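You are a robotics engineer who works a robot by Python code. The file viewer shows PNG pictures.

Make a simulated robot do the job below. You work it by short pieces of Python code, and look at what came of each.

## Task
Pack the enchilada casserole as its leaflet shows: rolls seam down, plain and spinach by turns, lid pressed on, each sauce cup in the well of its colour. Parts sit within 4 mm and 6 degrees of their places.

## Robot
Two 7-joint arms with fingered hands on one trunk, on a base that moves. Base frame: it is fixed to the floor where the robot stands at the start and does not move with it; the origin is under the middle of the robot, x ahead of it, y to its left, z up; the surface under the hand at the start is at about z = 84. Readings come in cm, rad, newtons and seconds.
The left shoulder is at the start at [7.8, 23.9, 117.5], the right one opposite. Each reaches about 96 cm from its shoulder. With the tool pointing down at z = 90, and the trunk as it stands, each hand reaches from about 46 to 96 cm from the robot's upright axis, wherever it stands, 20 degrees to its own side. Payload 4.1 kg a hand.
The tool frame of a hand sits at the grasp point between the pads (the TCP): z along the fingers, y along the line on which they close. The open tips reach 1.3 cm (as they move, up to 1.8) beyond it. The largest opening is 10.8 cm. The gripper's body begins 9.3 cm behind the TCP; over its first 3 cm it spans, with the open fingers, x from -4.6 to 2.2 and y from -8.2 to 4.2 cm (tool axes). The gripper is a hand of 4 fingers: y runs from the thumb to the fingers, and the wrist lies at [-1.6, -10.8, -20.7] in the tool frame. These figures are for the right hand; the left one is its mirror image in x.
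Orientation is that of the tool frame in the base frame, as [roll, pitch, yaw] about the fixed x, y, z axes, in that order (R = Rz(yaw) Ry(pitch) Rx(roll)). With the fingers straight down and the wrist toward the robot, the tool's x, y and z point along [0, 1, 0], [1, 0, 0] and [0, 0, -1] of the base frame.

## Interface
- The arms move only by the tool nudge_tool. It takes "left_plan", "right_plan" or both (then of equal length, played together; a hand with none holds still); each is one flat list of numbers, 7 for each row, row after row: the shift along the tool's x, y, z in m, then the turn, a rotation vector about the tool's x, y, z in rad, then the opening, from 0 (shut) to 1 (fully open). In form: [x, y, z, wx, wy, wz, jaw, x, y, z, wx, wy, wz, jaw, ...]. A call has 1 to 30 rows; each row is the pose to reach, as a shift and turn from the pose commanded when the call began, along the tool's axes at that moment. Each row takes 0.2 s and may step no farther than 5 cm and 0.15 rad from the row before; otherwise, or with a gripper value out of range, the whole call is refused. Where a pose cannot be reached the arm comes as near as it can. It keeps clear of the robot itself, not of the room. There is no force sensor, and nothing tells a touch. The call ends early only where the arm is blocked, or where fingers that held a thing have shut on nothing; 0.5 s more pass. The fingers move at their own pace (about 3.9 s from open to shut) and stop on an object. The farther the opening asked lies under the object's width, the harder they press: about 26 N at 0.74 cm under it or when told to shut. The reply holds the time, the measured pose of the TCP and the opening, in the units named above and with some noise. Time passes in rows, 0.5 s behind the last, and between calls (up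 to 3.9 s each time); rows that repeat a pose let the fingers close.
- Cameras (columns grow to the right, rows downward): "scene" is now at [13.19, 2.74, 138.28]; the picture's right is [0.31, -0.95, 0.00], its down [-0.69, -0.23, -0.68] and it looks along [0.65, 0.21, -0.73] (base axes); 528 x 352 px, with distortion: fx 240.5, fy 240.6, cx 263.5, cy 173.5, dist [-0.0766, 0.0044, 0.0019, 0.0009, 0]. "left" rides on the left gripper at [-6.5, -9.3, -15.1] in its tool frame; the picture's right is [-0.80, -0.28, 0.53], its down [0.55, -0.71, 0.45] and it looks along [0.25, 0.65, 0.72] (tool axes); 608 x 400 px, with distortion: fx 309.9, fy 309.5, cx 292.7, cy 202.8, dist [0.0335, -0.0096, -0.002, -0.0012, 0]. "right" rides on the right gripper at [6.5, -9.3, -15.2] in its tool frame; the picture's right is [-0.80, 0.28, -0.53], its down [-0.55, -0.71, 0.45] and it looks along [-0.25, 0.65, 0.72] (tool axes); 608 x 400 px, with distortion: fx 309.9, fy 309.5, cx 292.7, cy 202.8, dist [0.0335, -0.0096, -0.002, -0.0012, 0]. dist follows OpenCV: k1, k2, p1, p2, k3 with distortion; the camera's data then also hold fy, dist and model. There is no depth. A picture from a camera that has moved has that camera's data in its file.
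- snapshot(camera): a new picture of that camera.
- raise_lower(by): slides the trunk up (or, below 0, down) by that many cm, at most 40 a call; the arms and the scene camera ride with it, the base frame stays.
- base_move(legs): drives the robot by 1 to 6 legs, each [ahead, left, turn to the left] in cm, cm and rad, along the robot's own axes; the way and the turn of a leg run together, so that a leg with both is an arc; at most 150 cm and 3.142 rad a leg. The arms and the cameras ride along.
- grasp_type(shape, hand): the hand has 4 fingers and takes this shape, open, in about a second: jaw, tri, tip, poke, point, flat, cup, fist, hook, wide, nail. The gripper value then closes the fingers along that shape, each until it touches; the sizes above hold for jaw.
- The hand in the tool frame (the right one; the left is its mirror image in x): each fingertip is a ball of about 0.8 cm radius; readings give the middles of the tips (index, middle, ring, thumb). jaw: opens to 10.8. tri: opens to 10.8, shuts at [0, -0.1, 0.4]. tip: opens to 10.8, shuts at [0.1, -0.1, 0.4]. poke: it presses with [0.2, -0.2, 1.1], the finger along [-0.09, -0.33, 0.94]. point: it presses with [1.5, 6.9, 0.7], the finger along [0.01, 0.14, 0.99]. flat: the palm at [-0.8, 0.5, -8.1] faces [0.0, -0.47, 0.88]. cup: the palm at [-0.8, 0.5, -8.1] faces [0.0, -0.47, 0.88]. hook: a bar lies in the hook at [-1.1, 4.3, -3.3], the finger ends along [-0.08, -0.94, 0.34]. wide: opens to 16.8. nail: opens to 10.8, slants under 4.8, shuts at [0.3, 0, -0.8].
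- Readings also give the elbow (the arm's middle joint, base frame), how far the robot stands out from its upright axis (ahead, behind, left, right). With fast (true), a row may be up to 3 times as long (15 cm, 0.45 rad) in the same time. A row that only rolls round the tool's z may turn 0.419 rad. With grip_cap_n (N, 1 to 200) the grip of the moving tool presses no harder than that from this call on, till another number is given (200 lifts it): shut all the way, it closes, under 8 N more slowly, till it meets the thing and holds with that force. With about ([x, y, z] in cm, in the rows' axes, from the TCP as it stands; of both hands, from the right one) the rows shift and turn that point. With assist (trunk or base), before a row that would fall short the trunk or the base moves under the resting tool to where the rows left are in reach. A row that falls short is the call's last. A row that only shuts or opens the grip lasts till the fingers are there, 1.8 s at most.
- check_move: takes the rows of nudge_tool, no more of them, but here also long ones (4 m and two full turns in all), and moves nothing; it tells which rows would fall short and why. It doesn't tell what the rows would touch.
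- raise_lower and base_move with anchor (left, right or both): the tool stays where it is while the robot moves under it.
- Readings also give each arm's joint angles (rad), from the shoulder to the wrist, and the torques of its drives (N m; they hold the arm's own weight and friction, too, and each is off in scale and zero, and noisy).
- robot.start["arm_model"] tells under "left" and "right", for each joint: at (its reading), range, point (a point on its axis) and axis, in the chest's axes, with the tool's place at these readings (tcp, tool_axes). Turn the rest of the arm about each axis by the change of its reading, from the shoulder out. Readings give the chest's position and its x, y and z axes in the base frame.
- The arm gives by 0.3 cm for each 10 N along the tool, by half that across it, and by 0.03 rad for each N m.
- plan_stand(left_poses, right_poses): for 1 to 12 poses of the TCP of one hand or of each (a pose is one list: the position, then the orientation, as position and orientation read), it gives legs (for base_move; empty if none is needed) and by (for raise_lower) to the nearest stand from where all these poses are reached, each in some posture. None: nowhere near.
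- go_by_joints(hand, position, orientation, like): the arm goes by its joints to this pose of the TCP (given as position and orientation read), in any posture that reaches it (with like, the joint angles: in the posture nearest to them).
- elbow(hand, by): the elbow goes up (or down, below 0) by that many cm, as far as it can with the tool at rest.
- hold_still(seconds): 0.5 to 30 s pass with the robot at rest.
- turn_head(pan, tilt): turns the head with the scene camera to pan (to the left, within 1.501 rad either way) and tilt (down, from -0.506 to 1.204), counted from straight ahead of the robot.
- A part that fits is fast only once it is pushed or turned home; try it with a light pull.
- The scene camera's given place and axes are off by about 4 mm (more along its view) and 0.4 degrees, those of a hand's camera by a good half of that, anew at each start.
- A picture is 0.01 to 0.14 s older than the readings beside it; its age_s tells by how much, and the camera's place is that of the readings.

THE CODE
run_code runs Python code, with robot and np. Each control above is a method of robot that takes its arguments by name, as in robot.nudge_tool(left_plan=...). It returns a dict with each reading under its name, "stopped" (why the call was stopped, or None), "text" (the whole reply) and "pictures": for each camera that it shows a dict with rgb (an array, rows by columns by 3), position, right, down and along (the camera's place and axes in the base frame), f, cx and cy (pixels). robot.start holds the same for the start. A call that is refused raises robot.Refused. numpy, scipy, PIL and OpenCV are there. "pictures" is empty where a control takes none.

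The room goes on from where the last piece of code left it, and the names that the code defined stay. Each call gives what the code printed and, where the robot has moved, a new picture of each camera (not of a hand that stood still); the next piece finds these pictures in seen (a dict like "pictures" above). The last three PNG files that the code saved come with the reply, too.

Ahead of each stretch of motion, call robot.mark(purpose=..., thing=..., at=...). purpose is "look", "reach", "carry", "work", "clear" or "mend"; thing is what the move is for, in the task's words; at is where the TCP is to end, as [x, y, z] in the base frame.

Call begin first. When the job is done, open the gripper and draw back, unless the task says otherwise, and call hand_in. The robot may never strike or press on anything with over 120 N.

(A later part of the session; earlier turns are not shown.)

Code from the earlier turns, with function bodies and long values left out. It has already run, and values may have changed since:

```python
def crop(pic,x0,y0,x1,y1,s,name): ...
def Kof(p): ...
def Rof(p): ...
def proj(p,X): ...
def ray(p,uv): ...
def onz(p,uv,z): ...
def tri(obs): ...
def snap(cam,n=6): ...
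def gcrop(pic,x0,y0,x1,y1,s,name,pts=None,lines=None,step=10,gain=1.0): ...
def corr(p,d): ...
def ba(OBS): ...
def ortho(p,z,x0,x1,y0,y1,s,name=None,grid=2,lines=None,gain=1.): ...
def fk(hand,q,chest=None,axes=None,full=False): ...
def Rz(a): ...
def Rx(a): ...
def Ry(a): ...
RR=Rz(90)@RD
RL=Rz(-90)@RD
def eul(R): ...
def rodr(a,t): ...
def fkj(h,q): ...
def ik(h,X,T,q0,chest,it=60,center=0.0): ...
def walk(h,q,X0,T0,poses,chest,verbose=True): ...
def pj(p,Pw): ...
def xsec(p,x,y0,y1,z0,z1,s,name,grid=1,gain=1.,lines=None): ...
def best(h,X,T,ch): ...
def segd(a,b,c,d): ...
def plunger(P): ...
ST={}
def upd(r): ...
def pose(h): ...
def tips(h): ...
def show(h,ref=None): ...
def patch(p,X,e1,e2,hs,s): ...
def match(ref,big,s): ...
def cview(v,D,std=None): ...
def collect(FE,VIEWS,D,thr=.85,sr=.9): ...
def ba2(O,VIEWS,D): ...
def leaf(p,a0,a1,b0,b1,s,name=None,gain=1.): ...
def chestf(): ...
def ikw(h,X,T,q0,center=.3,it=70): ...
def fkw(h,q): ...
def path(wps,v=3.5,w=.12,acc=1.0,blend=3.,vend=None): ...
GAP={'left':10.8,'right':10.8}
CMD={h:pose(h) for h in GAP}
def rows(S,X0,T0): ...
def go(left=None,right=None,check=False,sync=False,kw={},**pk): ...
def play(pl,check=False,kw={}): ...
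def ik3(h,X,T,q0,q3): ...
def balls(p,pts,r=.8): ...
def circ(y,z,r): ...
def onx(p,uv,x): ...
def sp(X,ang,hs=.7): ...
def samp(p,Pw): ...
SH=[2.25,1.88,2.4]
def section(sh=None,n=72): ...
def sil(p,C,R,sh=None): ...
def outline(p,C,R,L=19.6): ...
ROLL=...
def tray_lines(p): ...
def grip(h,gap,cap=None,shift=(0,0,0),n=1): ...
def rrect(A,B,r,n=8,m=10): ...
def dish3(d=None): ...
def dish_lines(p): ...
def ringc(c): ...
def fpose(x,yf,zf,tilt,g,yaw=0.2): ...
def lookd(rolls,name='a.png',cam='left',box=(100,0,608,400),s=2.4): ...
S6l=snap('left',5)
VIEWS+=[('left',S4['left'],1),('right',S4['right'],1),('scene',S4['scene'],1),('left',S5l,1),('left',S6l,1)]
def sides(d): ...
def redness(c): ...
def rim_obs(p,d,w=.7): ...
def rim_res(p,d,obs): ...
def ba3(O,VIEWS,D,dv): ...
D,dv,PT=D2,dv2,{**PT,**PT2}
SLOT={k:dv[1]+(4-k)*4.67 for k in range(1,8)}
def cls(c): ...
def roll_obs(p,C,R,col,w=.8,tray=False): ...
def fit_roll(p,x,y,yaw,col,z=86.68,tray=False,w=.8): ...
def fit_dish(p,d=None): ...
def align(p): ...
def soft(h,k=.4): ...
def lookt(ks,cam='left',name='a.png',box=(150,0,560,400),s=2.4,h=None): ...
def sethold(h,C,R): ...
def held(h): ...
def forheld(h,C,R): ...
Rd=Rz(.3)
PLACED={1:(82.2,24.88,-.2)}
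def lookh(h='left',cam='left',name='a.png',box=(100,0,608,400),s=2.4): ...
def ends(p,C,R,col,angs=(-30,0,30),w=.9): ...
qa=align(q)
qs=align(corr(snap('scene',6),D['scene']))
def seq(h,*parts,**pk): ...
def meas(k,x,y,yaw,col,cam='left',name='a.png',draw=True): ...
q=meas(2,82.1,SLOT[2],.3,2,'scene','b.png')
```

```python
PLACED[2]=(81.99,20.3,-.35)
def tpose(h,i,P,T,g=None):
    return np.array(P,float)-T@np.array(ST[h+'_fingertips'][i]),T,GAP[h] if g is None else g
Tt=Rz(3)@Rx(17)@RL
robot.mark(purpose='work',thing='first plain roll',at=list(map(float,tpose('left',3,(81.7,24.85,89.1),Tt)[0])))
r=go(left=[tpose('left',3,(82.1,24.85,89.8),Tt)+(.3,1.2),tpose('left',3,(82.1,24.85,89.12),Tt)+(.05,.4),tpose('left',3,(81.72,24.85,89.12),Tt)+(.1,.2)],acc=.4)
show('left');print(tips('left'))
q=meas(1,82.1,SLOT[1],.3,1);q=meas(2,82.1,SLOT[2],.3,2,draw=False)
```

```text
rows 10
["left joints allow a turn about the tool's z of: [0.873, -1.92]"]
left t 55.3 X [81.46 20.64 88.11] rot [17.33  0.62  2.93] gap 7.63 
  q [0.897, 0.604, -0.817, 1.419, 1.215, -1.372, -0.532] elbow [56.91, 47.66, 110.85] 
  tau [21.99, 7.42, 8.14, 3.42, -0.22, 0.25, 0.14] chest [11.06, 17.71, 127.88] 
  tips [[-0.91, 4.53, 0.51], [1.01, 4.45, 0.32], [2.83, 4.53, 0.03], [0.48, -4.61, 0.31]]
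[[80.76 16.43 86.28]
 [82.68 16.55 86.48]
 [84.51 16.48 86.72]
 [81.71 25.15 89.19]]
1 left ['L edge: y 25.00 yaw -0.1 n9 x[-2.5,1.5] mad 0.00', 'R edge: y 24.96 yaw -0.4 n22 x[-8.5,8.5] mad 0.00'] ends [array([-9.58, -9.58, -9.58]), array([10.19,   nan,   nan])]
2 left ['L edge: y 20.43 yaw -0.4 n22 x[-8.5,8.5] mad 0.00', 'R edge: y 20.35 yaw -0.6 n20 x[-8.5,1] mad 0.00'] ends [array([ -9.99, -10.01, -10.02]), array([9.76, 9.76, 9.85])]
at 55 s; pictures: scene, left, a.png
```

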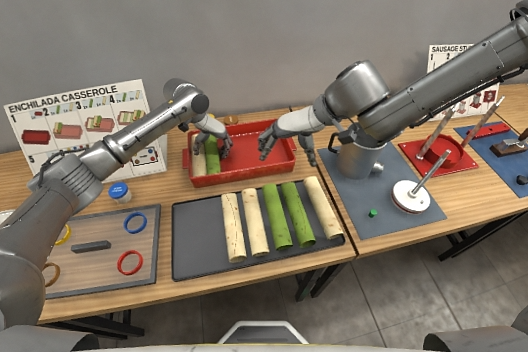

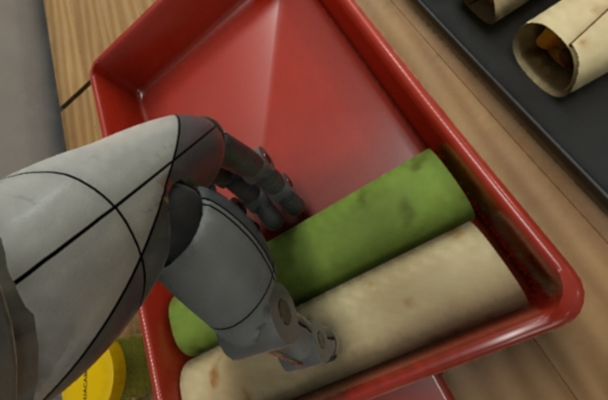

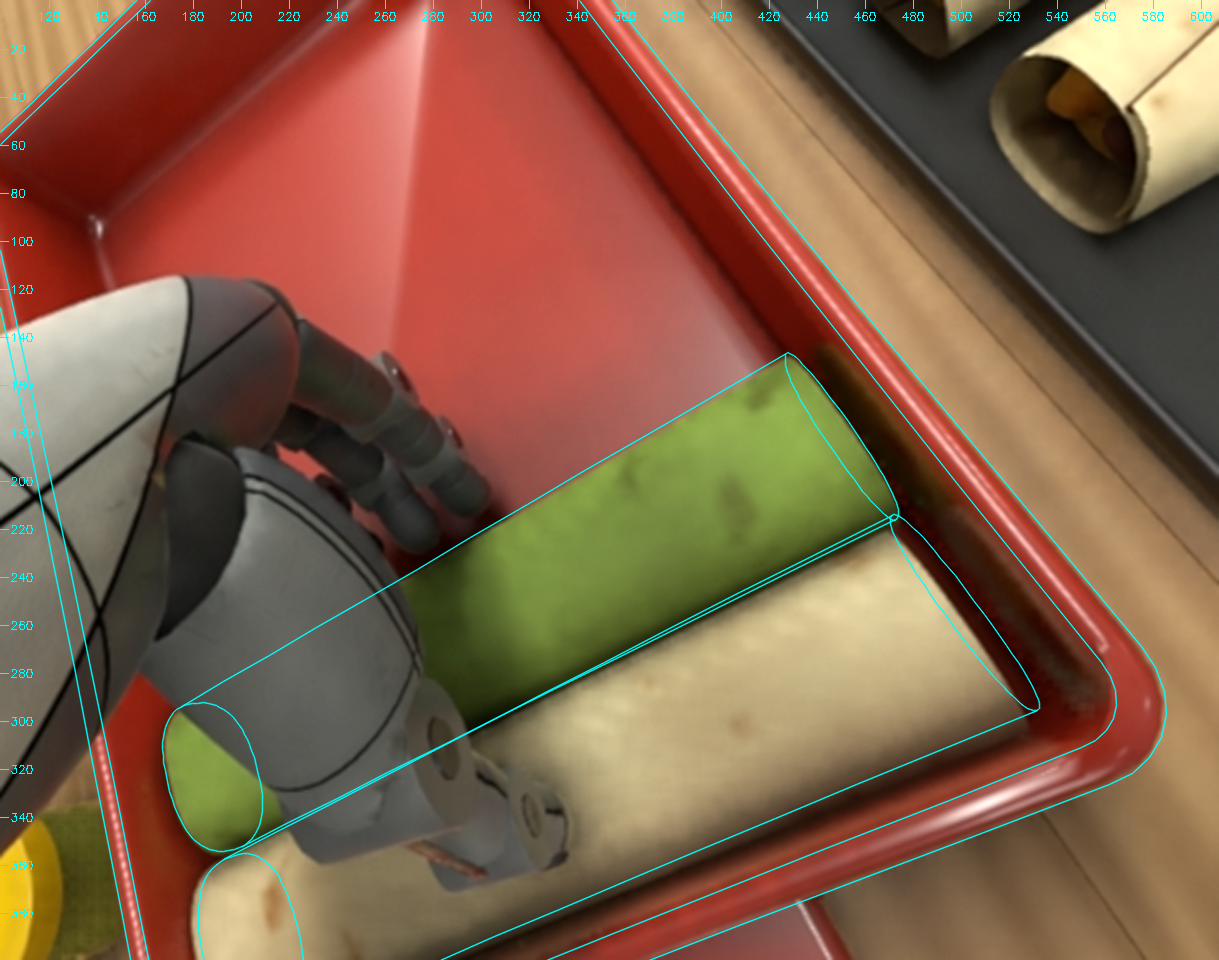

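```python
def rel(h,d,*a): return (CMD[h][0]+np.array(d,float),CMD[h][1],GAP[h])+a
r=go(left=[rel('left',(0,-.08,-.27),.05,.3),rel('left',(-.36,-.15,-.27),.1,.2)],acc=.4)
show('left');print(tips('left'))
q=meas(1,82.1,SLOT[1],.3,1);q=meas(2,82.1,SLOT[2],.3,2,draw=False);print(fit_dish(corr(snap('right',3),D['right'])))
```

```text
rows 3
["left joints allow a turn about the tool's z of: [0.873, -1.745]"]
left t 56.4 X [81.14 20.39 88.03] rot [17.44  0.57  2.94] gap 7.47 
  q [0.894, 0.602, -0.82, 1.431, 1.206, -1.374, -0.522] elbow [56.83, 47.9, 110.9] 
  tau [20.52, 6.35, 7.67, 3.36, 0.17, 0.42, 0.23] chest [10.91, 17.75, 127.89] 
  tips [[-0.91, 4.53, 0.51], [1.01, 4.45, 0.32], [2.83, 4.53, 0.03], [0.44, -4.72, 0.17]]
[[80.44 16.18 86.19]
 [82.36 16.3  86.39]
 [84.19 16.23 86.64]
 [81.35 24.96 89.28]]
1 left ['L edge: y 25.00 yaw -0.2 n9 x[-3.5,0.5] mad 0.00', 'R edge: y 24.96 yaw -0.3 n22 x[-8.5,8.5] mad 0.00'] ends [array([-9.61, -9.61, -9.61]), array([10.12,   nan,   nan])]
2 left ['L edge: y 20.44 yaw -0.3 n22 x[-8.5,8.5] mad 0.00', 'R edge: y 20.35 yaw -0.6 n20 x[-8.5,1] mad 0.01'] ends [array([-10.  , -10.02, -10.03]), array([9.72, 9.74, 9.82])]
(array([82.05, 10.89,  0.21]), array([ 8,  0, 14, 11]))
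at 56 s; pictures: scene, left, a.png
```

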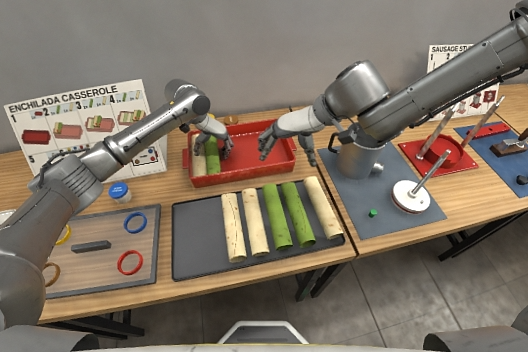

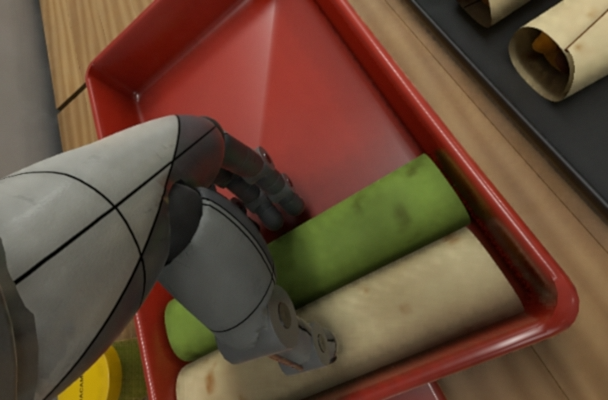

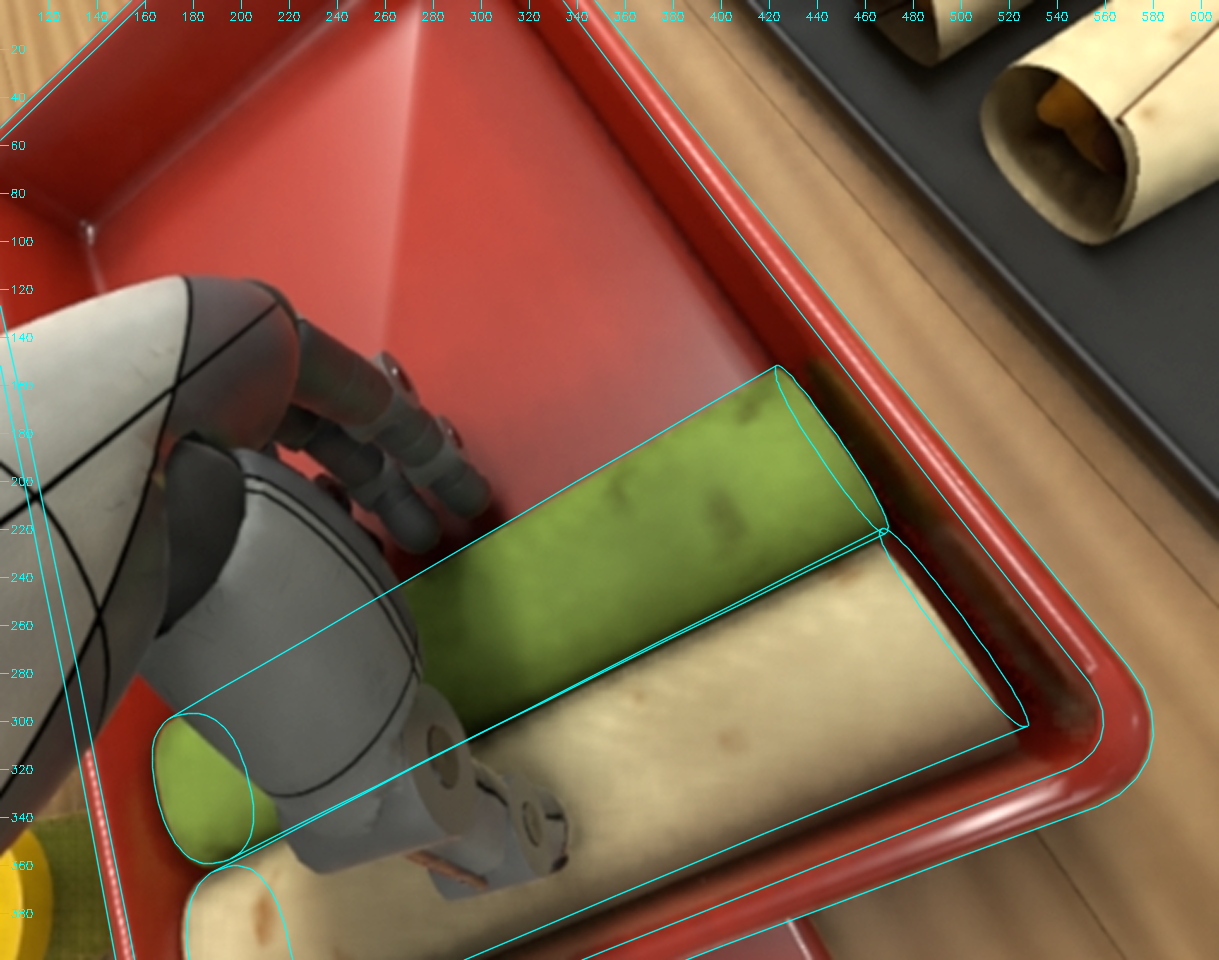

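```python
qprev=q
r=go(left=[rel('left',(0,0,-.3),.05,.3),rel('left',(-.42,0,-.3),.1,.15)],acc=.4)
show('left');print(tips('left'))
q=meas(1,82.1,SLOT[1],.3,1);meas(2,82.1,SLOT[2],.3,2,draw=False);print(fit_dish(corr(snap('right',3),D['right'])),fit_dish(corr(snap('scene',3),D['scene'])))
```

```text
rows 4
["left joints allow a turn about the tool's z of: [1.047, -1.745]"]
left t 57.7 X [80.84 20.31 87.97] rot [17.97  0.31  2.69] gap 7.56 
  q [0.89, 0.604, -0.824, 1.442, 1.201, -1.379, -0.515] elbow [56.64, 48.21, 110.64] 
  tau [16.86, 5.98, 6.03, 2.91, 0.74, 0.39, 0.37] chest [10.88, 17.74, 127.89] 
  tips [[-0.91, 4.53, 0.51], [1.01, 4.45, 0.32], [2.83, 4.53, 0.03], [0.49, -4.6, 0.29]]
[[80.13 16.12 86.09]
 [82.05 16.23 86.29]
 [83.87 16.15 86.55]
 [81.12 24.79 89.11]]
1 left ['L edge: y 25.00 yaw -0.2 n11 x[-4.5,0.5] mad 0.00', 'R edge: y 24.97 yaw -0.3 n22 x[-8.5,8.5] mad 0.00'] ends [array([-9.66, -9.66, -9.66]), array([10.08,   nan,   nan])]
2 left ['L edge: y 20.44 yaw -0.3 n22 x[-8.5,8.5] mad 0.00', 'R edge: y 20.35 yaw -0.6 n19 x[-8.5,0.5] mad 0.01'] ends [array([-10.  , -10.01, -10.02]), array([9.69, 9.74, 9.82])]
(array([82.07, 10.9 ,  0.08]), array([ 8,  0, 14, 10])) (array([82.1 , 10.83,  0.22]), array([27,  0,  5,  3]))
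at 58 s; pictures: scene, a.png
```

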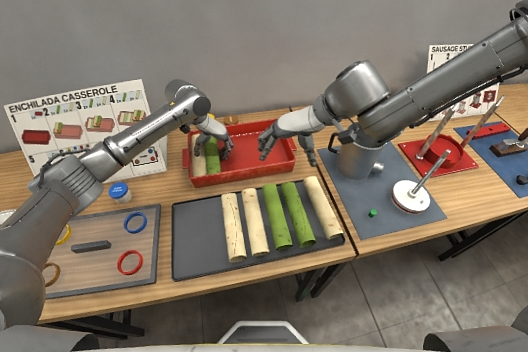

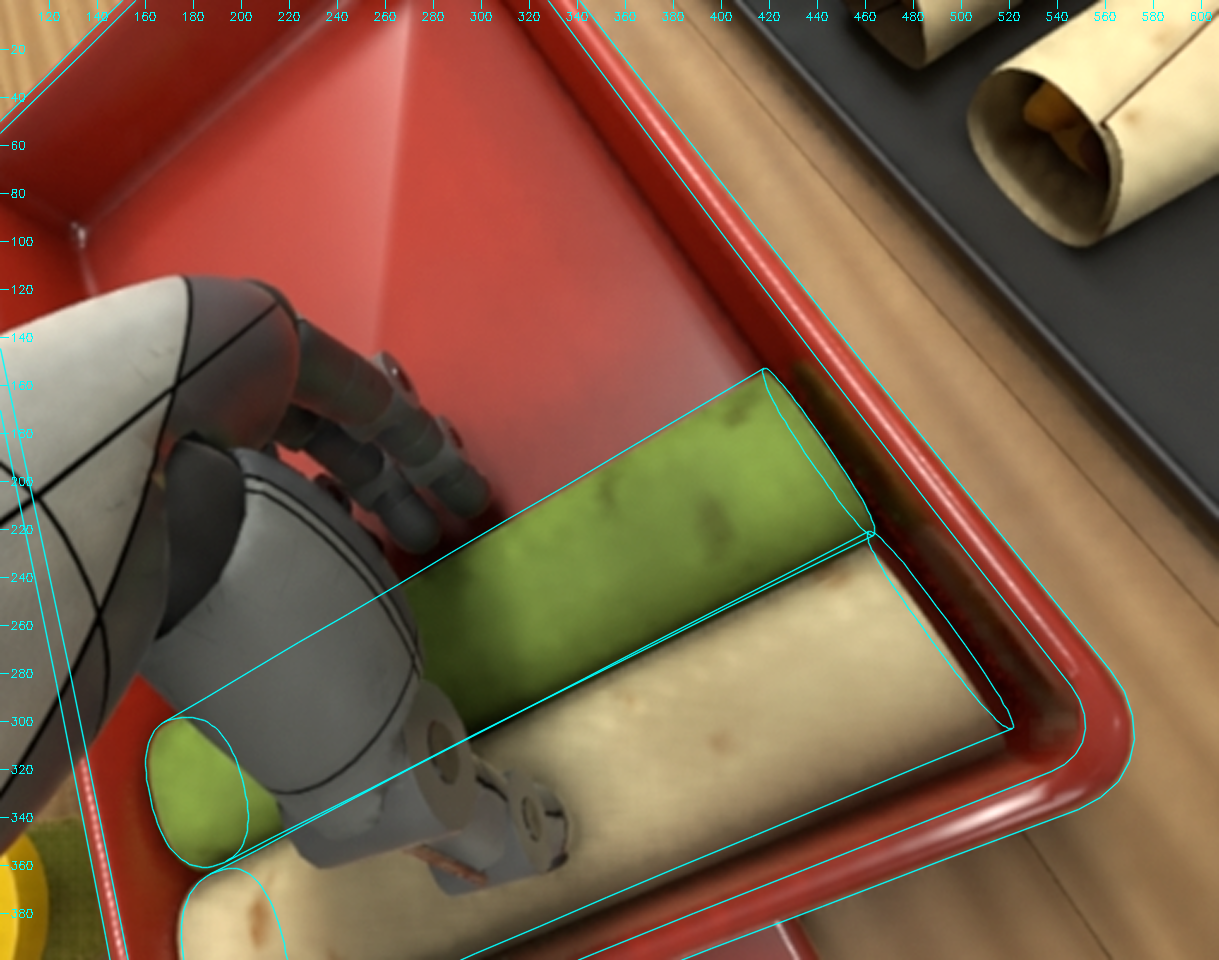

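```python
r=go(left=[rel('left',(-.3,0,-.05),.1,.1)],acc=.4)
show('left');print(tips('left'))
q=meas(1,82.1,SLOT[1],.3,1,draw=False);meas(2,82.1,SLOT[2],.3,2,draw=False);print(fit_dish(corr(snap('right',3),D['right'])))
```

```text
rows 4
["left joints allow a turn about the tool's z of: [1.047, -1.745]"]
left t 58.9 X [80.61 20.51 87.98] rot [18.14  0.32  2.75] gap 7.44 
  q [0.887, 0.606, -0.826, 1.452, 1.196, -1.381, -0.508] elbow [56.66, 47.74, 110.35] 
  tau [15.78, 5.05, 5.03, 2.71, 0.95, 0.36, 0.46] chest [10.86, 17.74, 127.9] 
  tips [[-0.91, 4.53, 0.51], [1.01, 4.45, 0.32], [2.83, 4.53, 0.03], [0.46, -4.53, 0.26]]
[[79.9  16.33 86.08]
 [81.82 16.43 86.29]
 [83.65 16.36 86.55]
 [80.86 24.91 89.14]]
1 left ['L edge: y 25.00 yaw -0.2 n11 x[-5,0] mad 0.00', 'R edge: y 24.97 yaw -0.3 n22 x[-8.5,8.5] mad 0.00'] ends [array([-9.69, -9.69, -9.68]), array([10.04,   nan,   nan])]
2 left ['L edge: y 20.44 yaw -0.3 n22 x[-8.5,8.5] mad 0.00', 'R edge: y 20.35 yaw -0.6 n19 x[-8.5,0.5] mad 0.01'] ends [array([-10.  , -10.02, -10.03]), array([9.71, 9.75, 9.83])]
(array([82.06, 10.89,  0.15]), array([ 8,  0, 13, 10]))
at 59 s; pictures: scene
```

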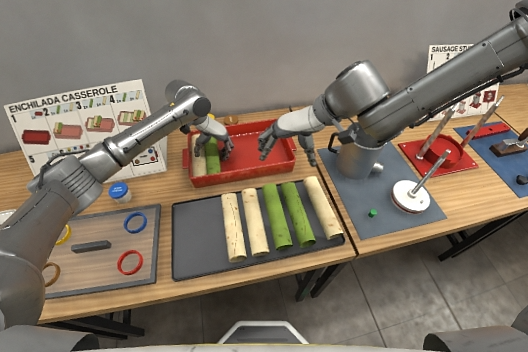

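```python
PLACED[1]=(82.29,24.93,-.25)
def rthumb(x,y,z,tilt,g,yaw=0):
    T=Rz(yaw)@Rx(tilt)@RR
    return np.array([x,y,z])-T@np.array([-.35,-(g/2+.8),0.25]),T,g
HO=np.array([60,19,110.])
TLh=Rx(-90)@RL;TRh=Rx(90)@RR
Lpre=[rel('left',(0,-.3,6),3,1.8),((70,29,106),Rx(-35)@RL,7,8),(HO+[-2.3,11,0],TLh,6.6)]
Rhov=[rthumb(54.8,13.75,91.3,6,5.4,-.5)]
go(left=Lpre,right=Rhov,check=True,w=.13)
go(right=[rthumb(54.8,13.75,91.3,6,5.4,-.5),rthumb(58.3,15.3,86.2,2,5.4,-.5)+(.1,),rthumb(58.3,15.3,93,2,5.4,-.5),(HO+[3.3,0,0],TRh,5.4)],check=True)
```

```text
rows 20 every row is in reach
left fingertips at the last pose, as now bent (base frame): [[56.8, 29.6, 114.5], [58.7, 29.7, 114.4], [60.5, 30.1, 114.5], [58.2, 29.8, 105.5]]
right fingertips at the last pose, as now bent (base frame): [[53.6, 23.2, 92.0], [55.5, 23.3, 92.1], [57.3, 23.3, 92.4], [55.2, 11.1, 90.9]]
rows 33 every row is in reach
right fingertips at the last pose, as now bent (base frame): [[62.4, 19.3, 116.0], [64.3, 19.3, 116.1], [66.1, 18.9, 116.1], [64.0, 19.1, 103.8]]
at 59 s; pictures: scene
```

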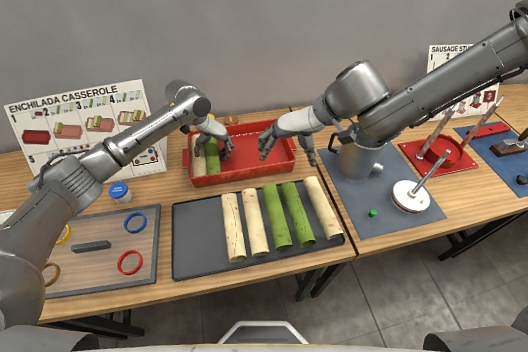

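```python
Rhov=[rthumb(54.8,13.75,91.0,8,5.4,-.5)]
robot.mark(purpose='reach',thing='seam-up plain roll',at=list(map(float,rthumb(58.3,15.3,86.2,2,5.4,-.5)[0])))
r=go(left=Lpre,right=Rhov,w=.13)
soft('left');soft('right');show('left',TLh);show('right');print(tips('right'),plunger(fkw('right',ST['right_joint angles'])[2]))
lookt([3,4],'right',box=(20,0,450,400));
q=meas(1,*PLACED[1],1,'scene','b.png');q=meas(2,*PLACED[2],2,'scene',draw=False)
```

```text
rows 20
["left joints allow a turn about the tool's z of: [2.443, -1.92]", "right joints allow a turn about the tool's z of: [2.618, -2.094]"]
left t 63.9 X [ 57.77  30.07 110.03] rot [ 0.41 -0.29  0.06] gap 6.61 
  q [-0.065, 0.391, 0.33, 1.986, 2.581, -1.269, -1.241] elbow [25.87, 54.71, 92.61] 
  tau [6.49, 8.5, 4.33, 6.99, 1.39, 0.49, 0.16] chest [10.96, 17.84, 127.82] 
  tips [[-0.98, 4.01, 0.37], [0.99, 4.14, 0.39], [2.8, 4.19, 0.0], [0.34, -4.05, 0.32]]
right t 63.9 X [54.49 17.09 91.68] rot [ 7.94  0.02 -0.55] gap 5.34 
  q [1.564, 0.602, -2.093, 2.005, 0.394, -0.037, 0.876] elbow [49.16, -23.35, 130.52] 
  tau [18.3, 7.09, 7.73, 3.05, -0.32, 0.41, -0.31] chest [10.96, 17.84, 127.82] 
  tips [[0.74, 3.44, 0.35], [-0.99, 3.54, 0.41], [-2.75, 3.48, 0.03], [-0.3, -3.52, 0.19]]
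[[53.78 20.55 91.81]
 [55.51 20.64 91.76]
 [57.27 20.51 92.13]
 [54.76 13.63 91.01]] 20.4676404944679
3 ['L edge: y 16.86 yaw -0.5 n24 x[-8.5,3] mad 0.00', 'R edge: y 16.73 yaw -0.5 n17 x[-8.5,7.5] mad 0.00']
4 ['L edge: y 10.77 yaw -1.1 n12 x[-8.5,3] mad 0.00']
1 scene ['L edge: y 24.89 yaw 0.3 n20 x[-7,8.5] mad 0.05', 'R edge: y 24.88 yaw 0.1 n18 x[-7,5.5] mad 0.04'] ends [array([nan, nan, nan]), array([nan, nan, nan])]
2 scene ['L edge: y 20.30 yaw -0.1 n13 x[-7,5.5] mad 0.02'] ends [array([nan, nan, nan]), array([nan, nan, nan])]
at 64 s; pictures: scene, right, left, a.png, b.png
```

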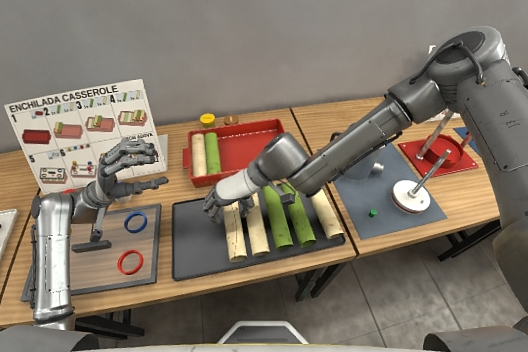

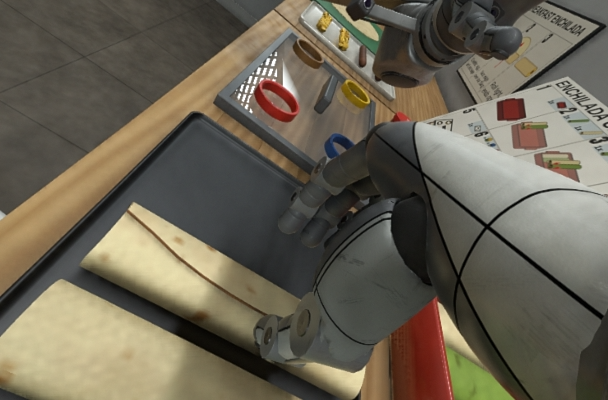

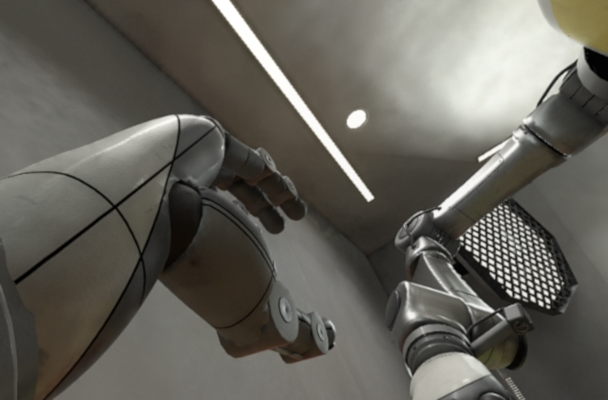

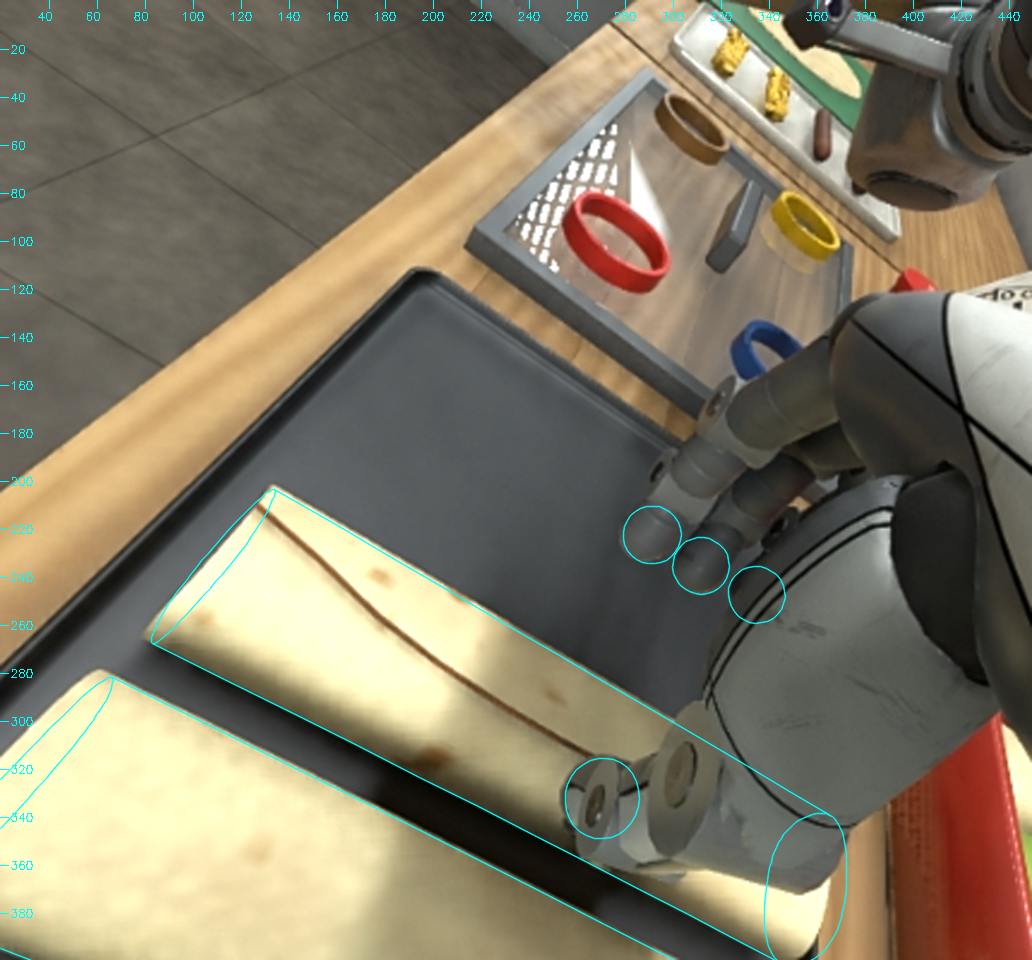

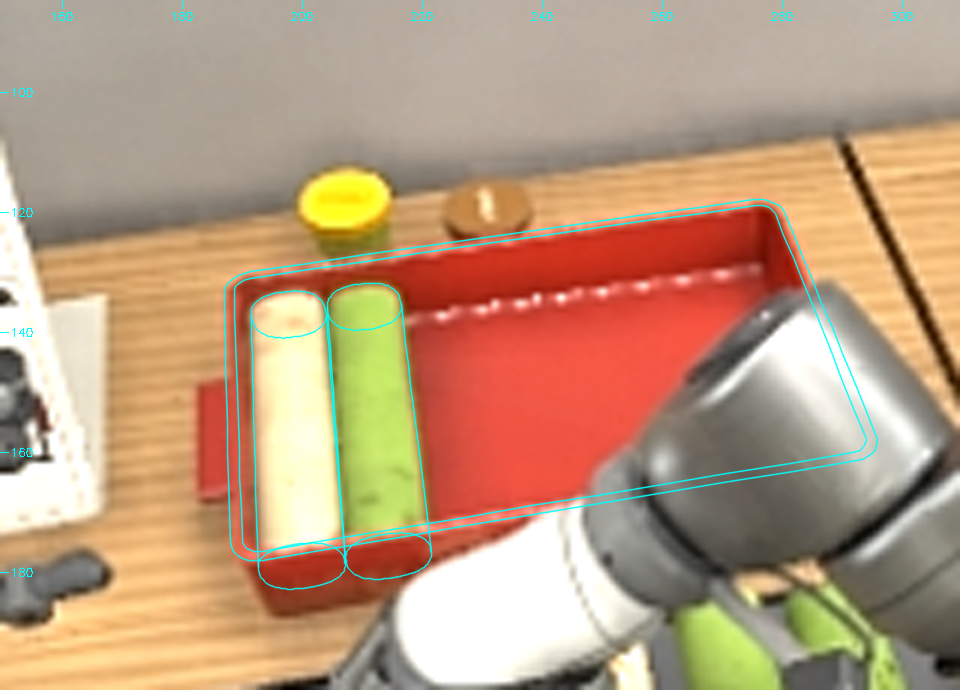

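```python
print(fkw('left',ST['left_joint angles'])[2])
ROLL[3]=[54.7,16.78,-.5]
r=go(right=[rthumb(54.7,13.9,87.7,8,5.4,-.5)+(.4,1.1),rthumb(54.7,14.95,87.1,6,5.4,-.5)+(.4,.5),rthumb(54.7,15.6,86.4,3,5.4,-.5)+(.1,.6),rthumb(55.3,15.2,86.25,2,5.4,-.5)+(.3,.8),rthumb(58.3,15.2,86.2,2,5.4,-.5)+(.1,1.0)],acc=.6)
show('right');print(tips('right'))
ROLL[3]=[54.7,18.55,-.5]
lookt([3,4],'right',box=(20,0,450,400));lookt([3,4],'scene','b.png',(10,160,360,310),4,'right');
```

```text
[[ 20.78  32.48 127.86]
 [ 22.18  39.7  127.87]
 [ 22.37  44.14 117.27]
 [ 25.94  54.86  92.77]
 [ 36.75  55.56  94.75]
 [ 59.12  50.74  99.51]
 [ 59.12  46.32 102.79]]
rows 19
["right joints allow a turn about the tool's z of: [2.793, -1.571]"]
right t 68.0 X [58.06 18.65 86.45] rot [ 2.04  0.28 -0.44] gap 5.38 
  q [1.6, 0.419, -2.185, 1.806, 0.487, 0.009, 0.88] elbow [51.6, -16.71, 130.04] 
  tau [18.15, 7.25, 7.37, 2.1, -0.23, 0.32, -0.39] chest [10.98, 17.87, 127.82] 
  tips [[0.74, 3.44, 0.35], [-0.99, 3.54, 0.41], [-2.75, 3.48, 0.03], [-0.3, -3.52, 0.19]]
[[57.35 22.11 86.23]
 [59.08 22.19 86.16]
 [60.84 22.11 86.53]
 [58.33 15.14 86.13]]
3 ['L edge: y 18.92 yaw 2.9 n21 x[-8.5,1.5] mad 0.00', 'R edge: y 18.83 yaw 3.3 n22 x[-8.5,5.5] mad 0.00']
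4 ['L edge: y 10.94 yaw -1.0 n17 x[-7,2] mad 0.00']
3 ['L edge: y 18.75 yaw 2.9 n14 x[-8,0] mad 0.04', 'R edge: y 18.58 yaw 2.8 n8 x[-7,6.5] mad 0.03']
4 ['L edge: y 10.90 yaw 0.2 n14 x[-8.5,4.5] mad 0.06', 'R edge: y 10.59 yaw -1.0 n13 x[-8.5,8.5] mad 0.06']
at 68 s; pictures: scene, right, a.png, b.png
```

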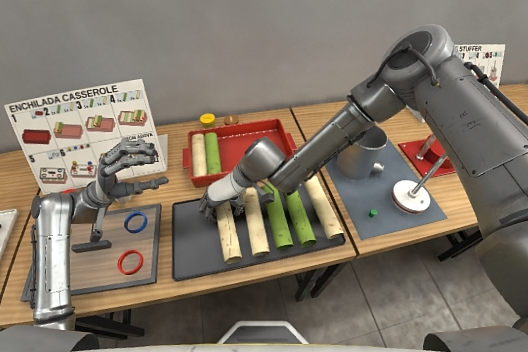

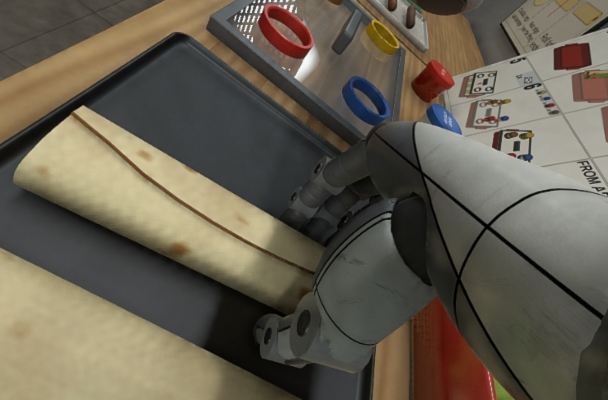

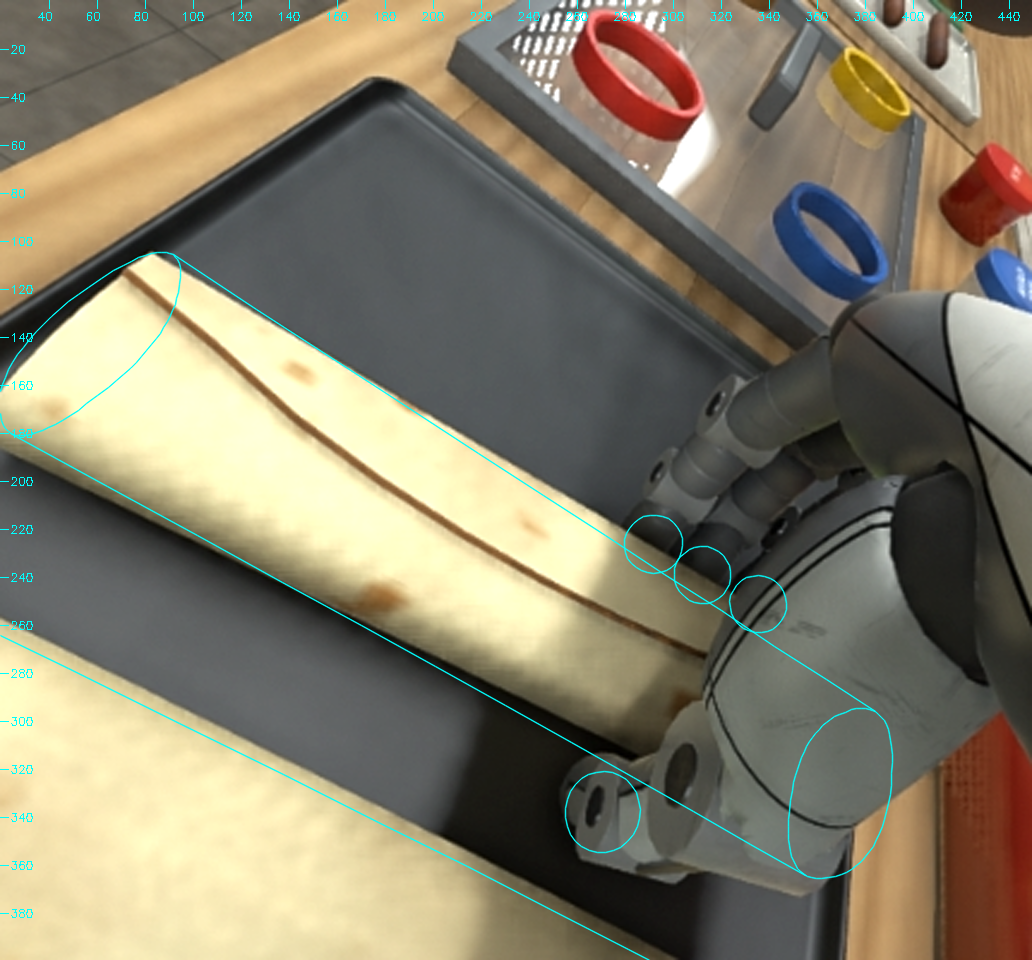

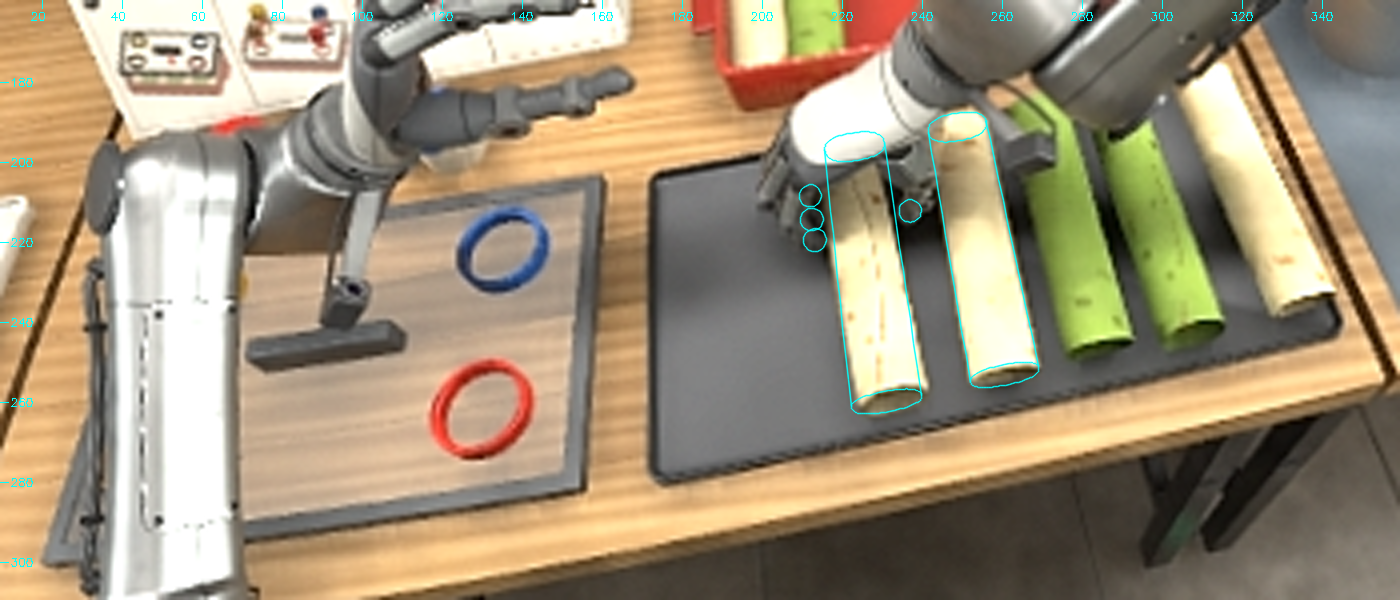

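```python
X,T=CMD['right']
r=play({'right':[(X+[0,.2,0],Rz(3.2)@T,0)]*3},kw=dict(grip_cap_n=18))
show('right');print(tips('right'))
ROLL[3]=[54.7,18.7,3]
q=lookt([3,4],'right',box=(0,0,450,400));print(ends(q,(54.7,18.7,86.3),Rz(3),1))
```

```text
rows 3
["right joints allow a turn about the tool's z of: [2.793, -1.396]"]
right t 69.1 X [58.1  18.82 86.4 ] rot [1.92 0.27 2.61] gap 4.27 
  q [1.628, 0.396, -2.217, 1.782, 0.49, 0.07, 0.866] elbow [51.79, -15.7, 130.63] 
  tau [18.89, 7.52, 7.52, 1.32, -0.23, 0.43, -0.36] chest [10.98, 17.87, 127.82] 
  tips [[0.77, 2.67, 0.4], [-1.0, 2.83, 0.47], [-2.72, 2.81, 0.14], [-0.2, -3.0, 0.33]]
[[57.21 21.46 86.09]
 [58.97 21.71 86.02]
 [60.69 21.75 86.34]
 [58.43 15.84 85.97]]
3 ['L edge: y 18.71 yaw 2.5 n27 x[-8.5,4.5] mad 0.00', 'R edge: y 18.55 yaw 2.3 n21 x[-8.5,5.5] mad 0.00']
4 ['L edge: y 10.85 yaw -1.0 n22 x[-7.5,3.5] mad 0.00']
[array([-9.71, -9.69, -9.82]), array([nan, nan, nan])]
at 69 s; pictures: scene, right, a.png
```

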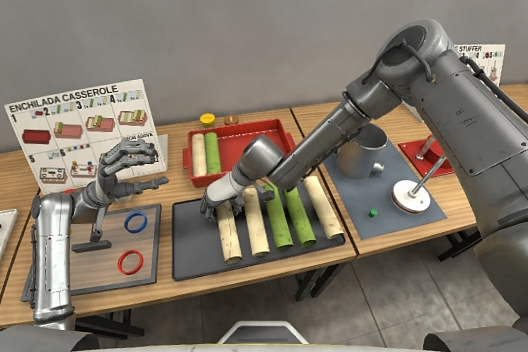

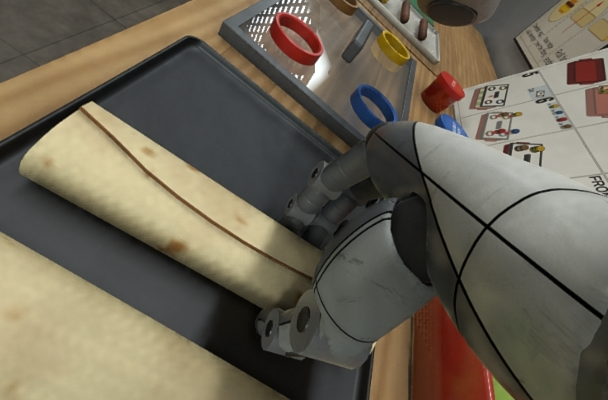

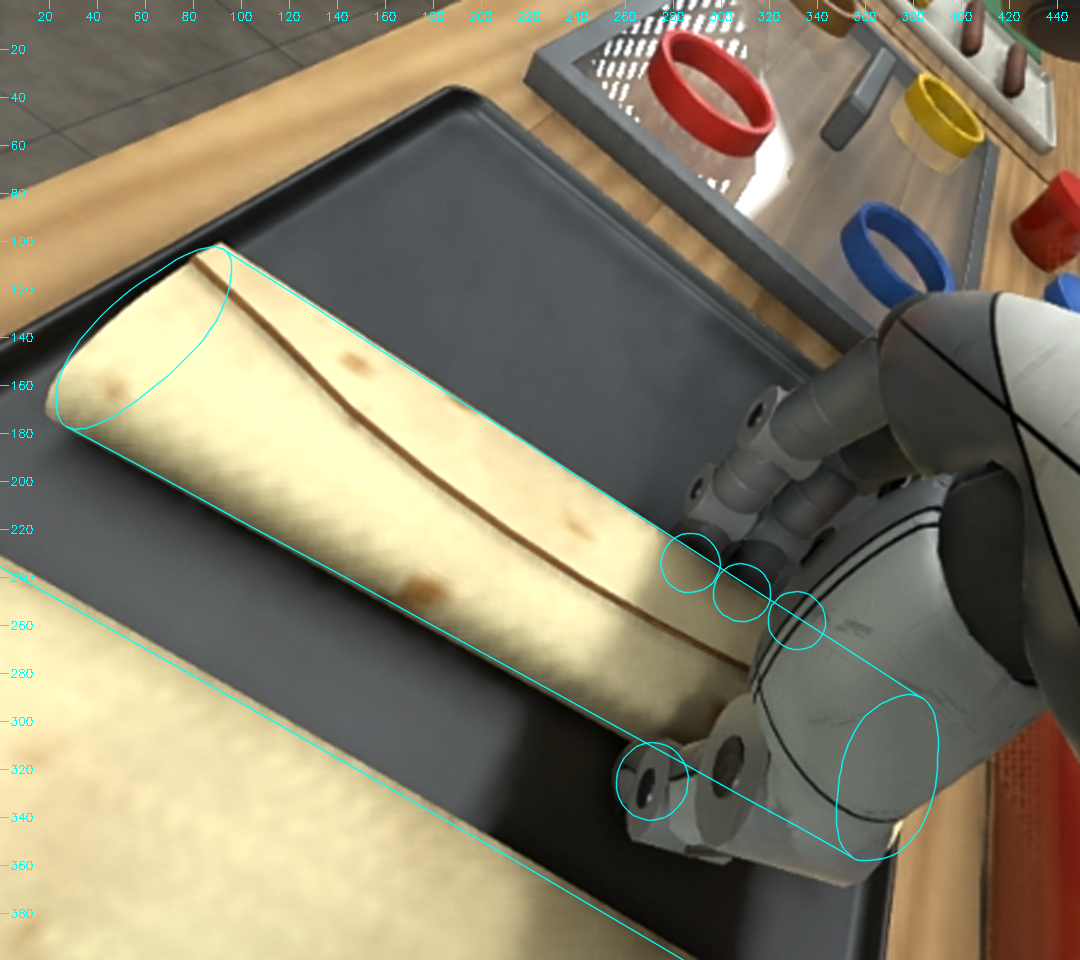

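```python
sethold('right',(54.55,18.6,86.3),Rz(2.4))
HO=np.array([60,19,112.])
robot.mark(purpose='carry',thing='seam-up plain roll',at=list(map(float,forheld('right',HO,Rx(90))[0])))
r=go(right=[rel('right',(0,0,3.5),1,1.2)],acc=.6)
show('right')
def lookheld(h,cam,name,box,s,col,extra=[]):
    q=corr(snap(cam,3),D[cam]);C,R=held(h)
    gcrop(q,*box,s,name,lines=outline(q,C,R,19.7)+balls(q,np.r_[tips('left'),tips('right')] if cam=='scene' else tips(cam)),step=20,gain=1.2);return q
lookheld('right','right','a.png',(0,0,450,400),2.4,1)
go(right=[forheld('right',(56,19,97),Rx(15))+(5,),forheld('right',HO,Rx(90))],check=True)
```

```text
rows 5
["right joints allow a turn about the tool's z of: [2.793, -1.396]"]
right t 70.6 X [58.12 18.93 90.01] rot [1.92 0.22 2.61] gap 3.91 
  q [1.707, 0.424, -2.217, 1.84, 0.504, 0.08, 0.895] elbow [51.75, -15.52, 133.88] 
  tau [20.04, 7.45, 7.92, 0.71, -0.02, 0.61, -0.25] chest [10.99, 17.87, 127.82] 
  tips [[0.89, 2.69, 0.42], [-0.9, 2.74, 0.45], [-2.73, 2.67, 0.01], [-0.2, -3.0, 0.33]]
rows 17 every row is in reach
right fingertips at the last pose, as now bent (base frame): [[62.6, 19.1, 114.7], [64.5, 19.1, 114.7], [66.2, 18.7, 114.7], [63.8, 19.2, 109.0]]
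at 71 s; pictures: scene, right, a.png
```

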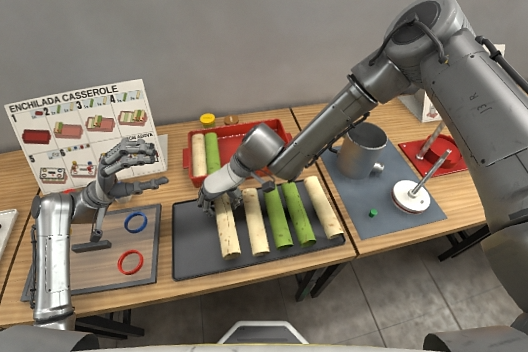

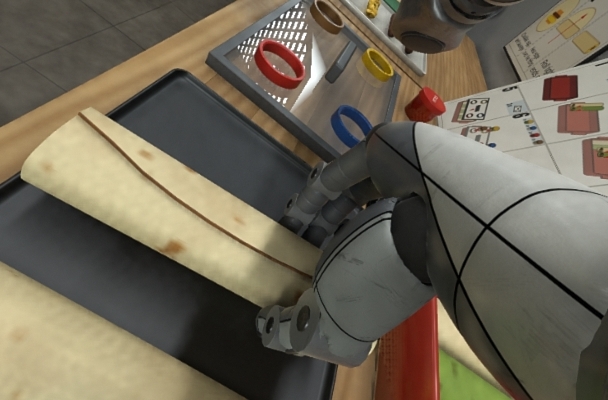

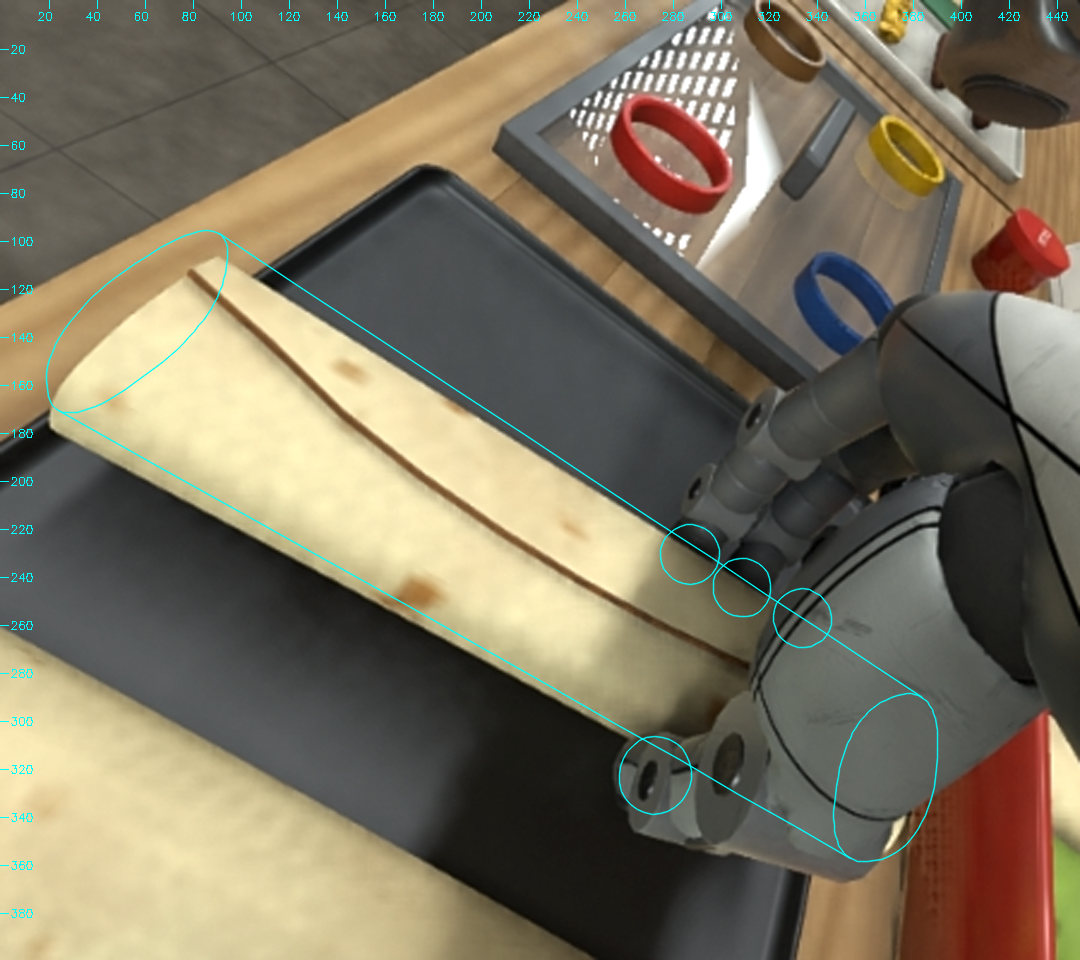

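```python
for yy in(19,23):
  for C,a in(((56,19,97),15),((58,(19+yy)/2,104.5),52),((60,yy,112),90)):
    X,T,_=forheld('right',C,Rx(a));q=np.array(ST['right_joint angles']);o=[]
    for q3 in np.arange(-2.2,-.9,.2):
        q,e=ik3('right',X,T,q,q3);P=fkw('right',q)[2];o.append((round(plunger(P)),round(P[3][2]),round(e)))
    print(yy,a,o)
```

```text
19 15 [(30, 140, 0), (24, 135, 1), (24, 134, 0), (16, 127, 0), (13, 121, 0), (13, 115, 0), (16, 109, 0)]
19 52 [(21, 133, 0), (16, 129, 0), (13, 124, 0), (12, 118, 0), (13, 113, 0), (15, 109, 0), (18, 105, 0)]
19 90 [(21, 127, 0), (17, 123, 0), (14, 118, 0), (14, 114, 0), (16, 109, 0), (19, 105, 0), (23, 101, 0)]
23 15 [(30, 140, 0), (24, 135, 1), (24, 134, 0), (16, 127, 0), (13, 121, 0), (13, 115, 0), (16, 109, 0)]
23 52 [(23, 134, 0), (18, 129, 0), (13, 124, 0), (12, 118, 0), (14, 113, 0), (16, 108, 0), (19, 104, 0)]
23 90 [(24, 127, 0), (19, 123, 0), (16, 118, 0), (16, 113, 0), (18, 108, 0), (21, 104, 0), (25, 100, 0)]
at 71 s; pictures: none, as the robot has not moved
```

```python
HO=np.array([59,21.5,112.])
r=go(right=[forheld('right',(55.5,21,95.5),Rx(18))+(4,),forheld('right',HO,Rx(90))],left=[(HO+[-2.2,8.5,0],TLh,6.6)],w=.11,acc=.7)
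soft('left');soft('right');show('left',TLh);show('right',TRh);print(tips('right'),plunger(fkw('right',ST['right_joint angles'])[2]),held('right')[0])
lookheld('right','right','a.png',(0,0,450,400),2.2,1);lookheld('right','left','b.png',(150,0,608,400),2.2,1);lookheld('right','scene','c.png',(80,80,340,260),5,1);
```

```text
rows 19
["left joints allow a turn about the tool's z of: [2.443, -1.571]", "right joints allow a turn about the tool's z of: [0.873, -6.283]"]
left t 74.9 X [ 56.72  29.96 112.12] rot [-0.27 -0.06  0.23] gap 6.61 
  q [-0.079, 0.394, 0.344, 2.054, 2.592, -1.222, -1.203] elbow [25.22, 55.36, 92.53] 
  tau [6.42, 8.38, 4.37, 6.47, 1.37, 0.46, 0.16] chest [10.97, 17.84, 127.82] 
  tips [[-0.98, 4.01, 0.37], [0.99, 4.14, 0.39], [2.8, 4.19, 0.0], [0.43, -4.13, 0.31]]
right t 74.9 X [ 62.61  21.33 111.97] rot [ 2.05 -0.39  0.56] gap 3.84 
  q [0.939, 0.49, -1.421, 1.578, 0.607, 1.056, 0.513] elbow [42.15, -23.98, 108.74] 
  tau [18.72, 4.19, 9.95, 6.68, -0.17, 0.71, -0.39] chest [10.97, 17.84, 127.82] 
  tips [[0.87, 2.62, 0.41], [-0.9, 2.74, 0.45], [-2.73, 2.67, 0.01], [-0.2, -3.0, 0.33]]
[[ 61.72  21.64 114.6 ]
 [ 63.49  21.69 114.73]
 [ 65.32  21.27 114.66]
 [ 62.83  21.77 108.99]] 16.997809142071244 [ 59.05  21.41 111.89]
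at 75 s; pictures: scene, right, left, a.png, b.png, c.png
```

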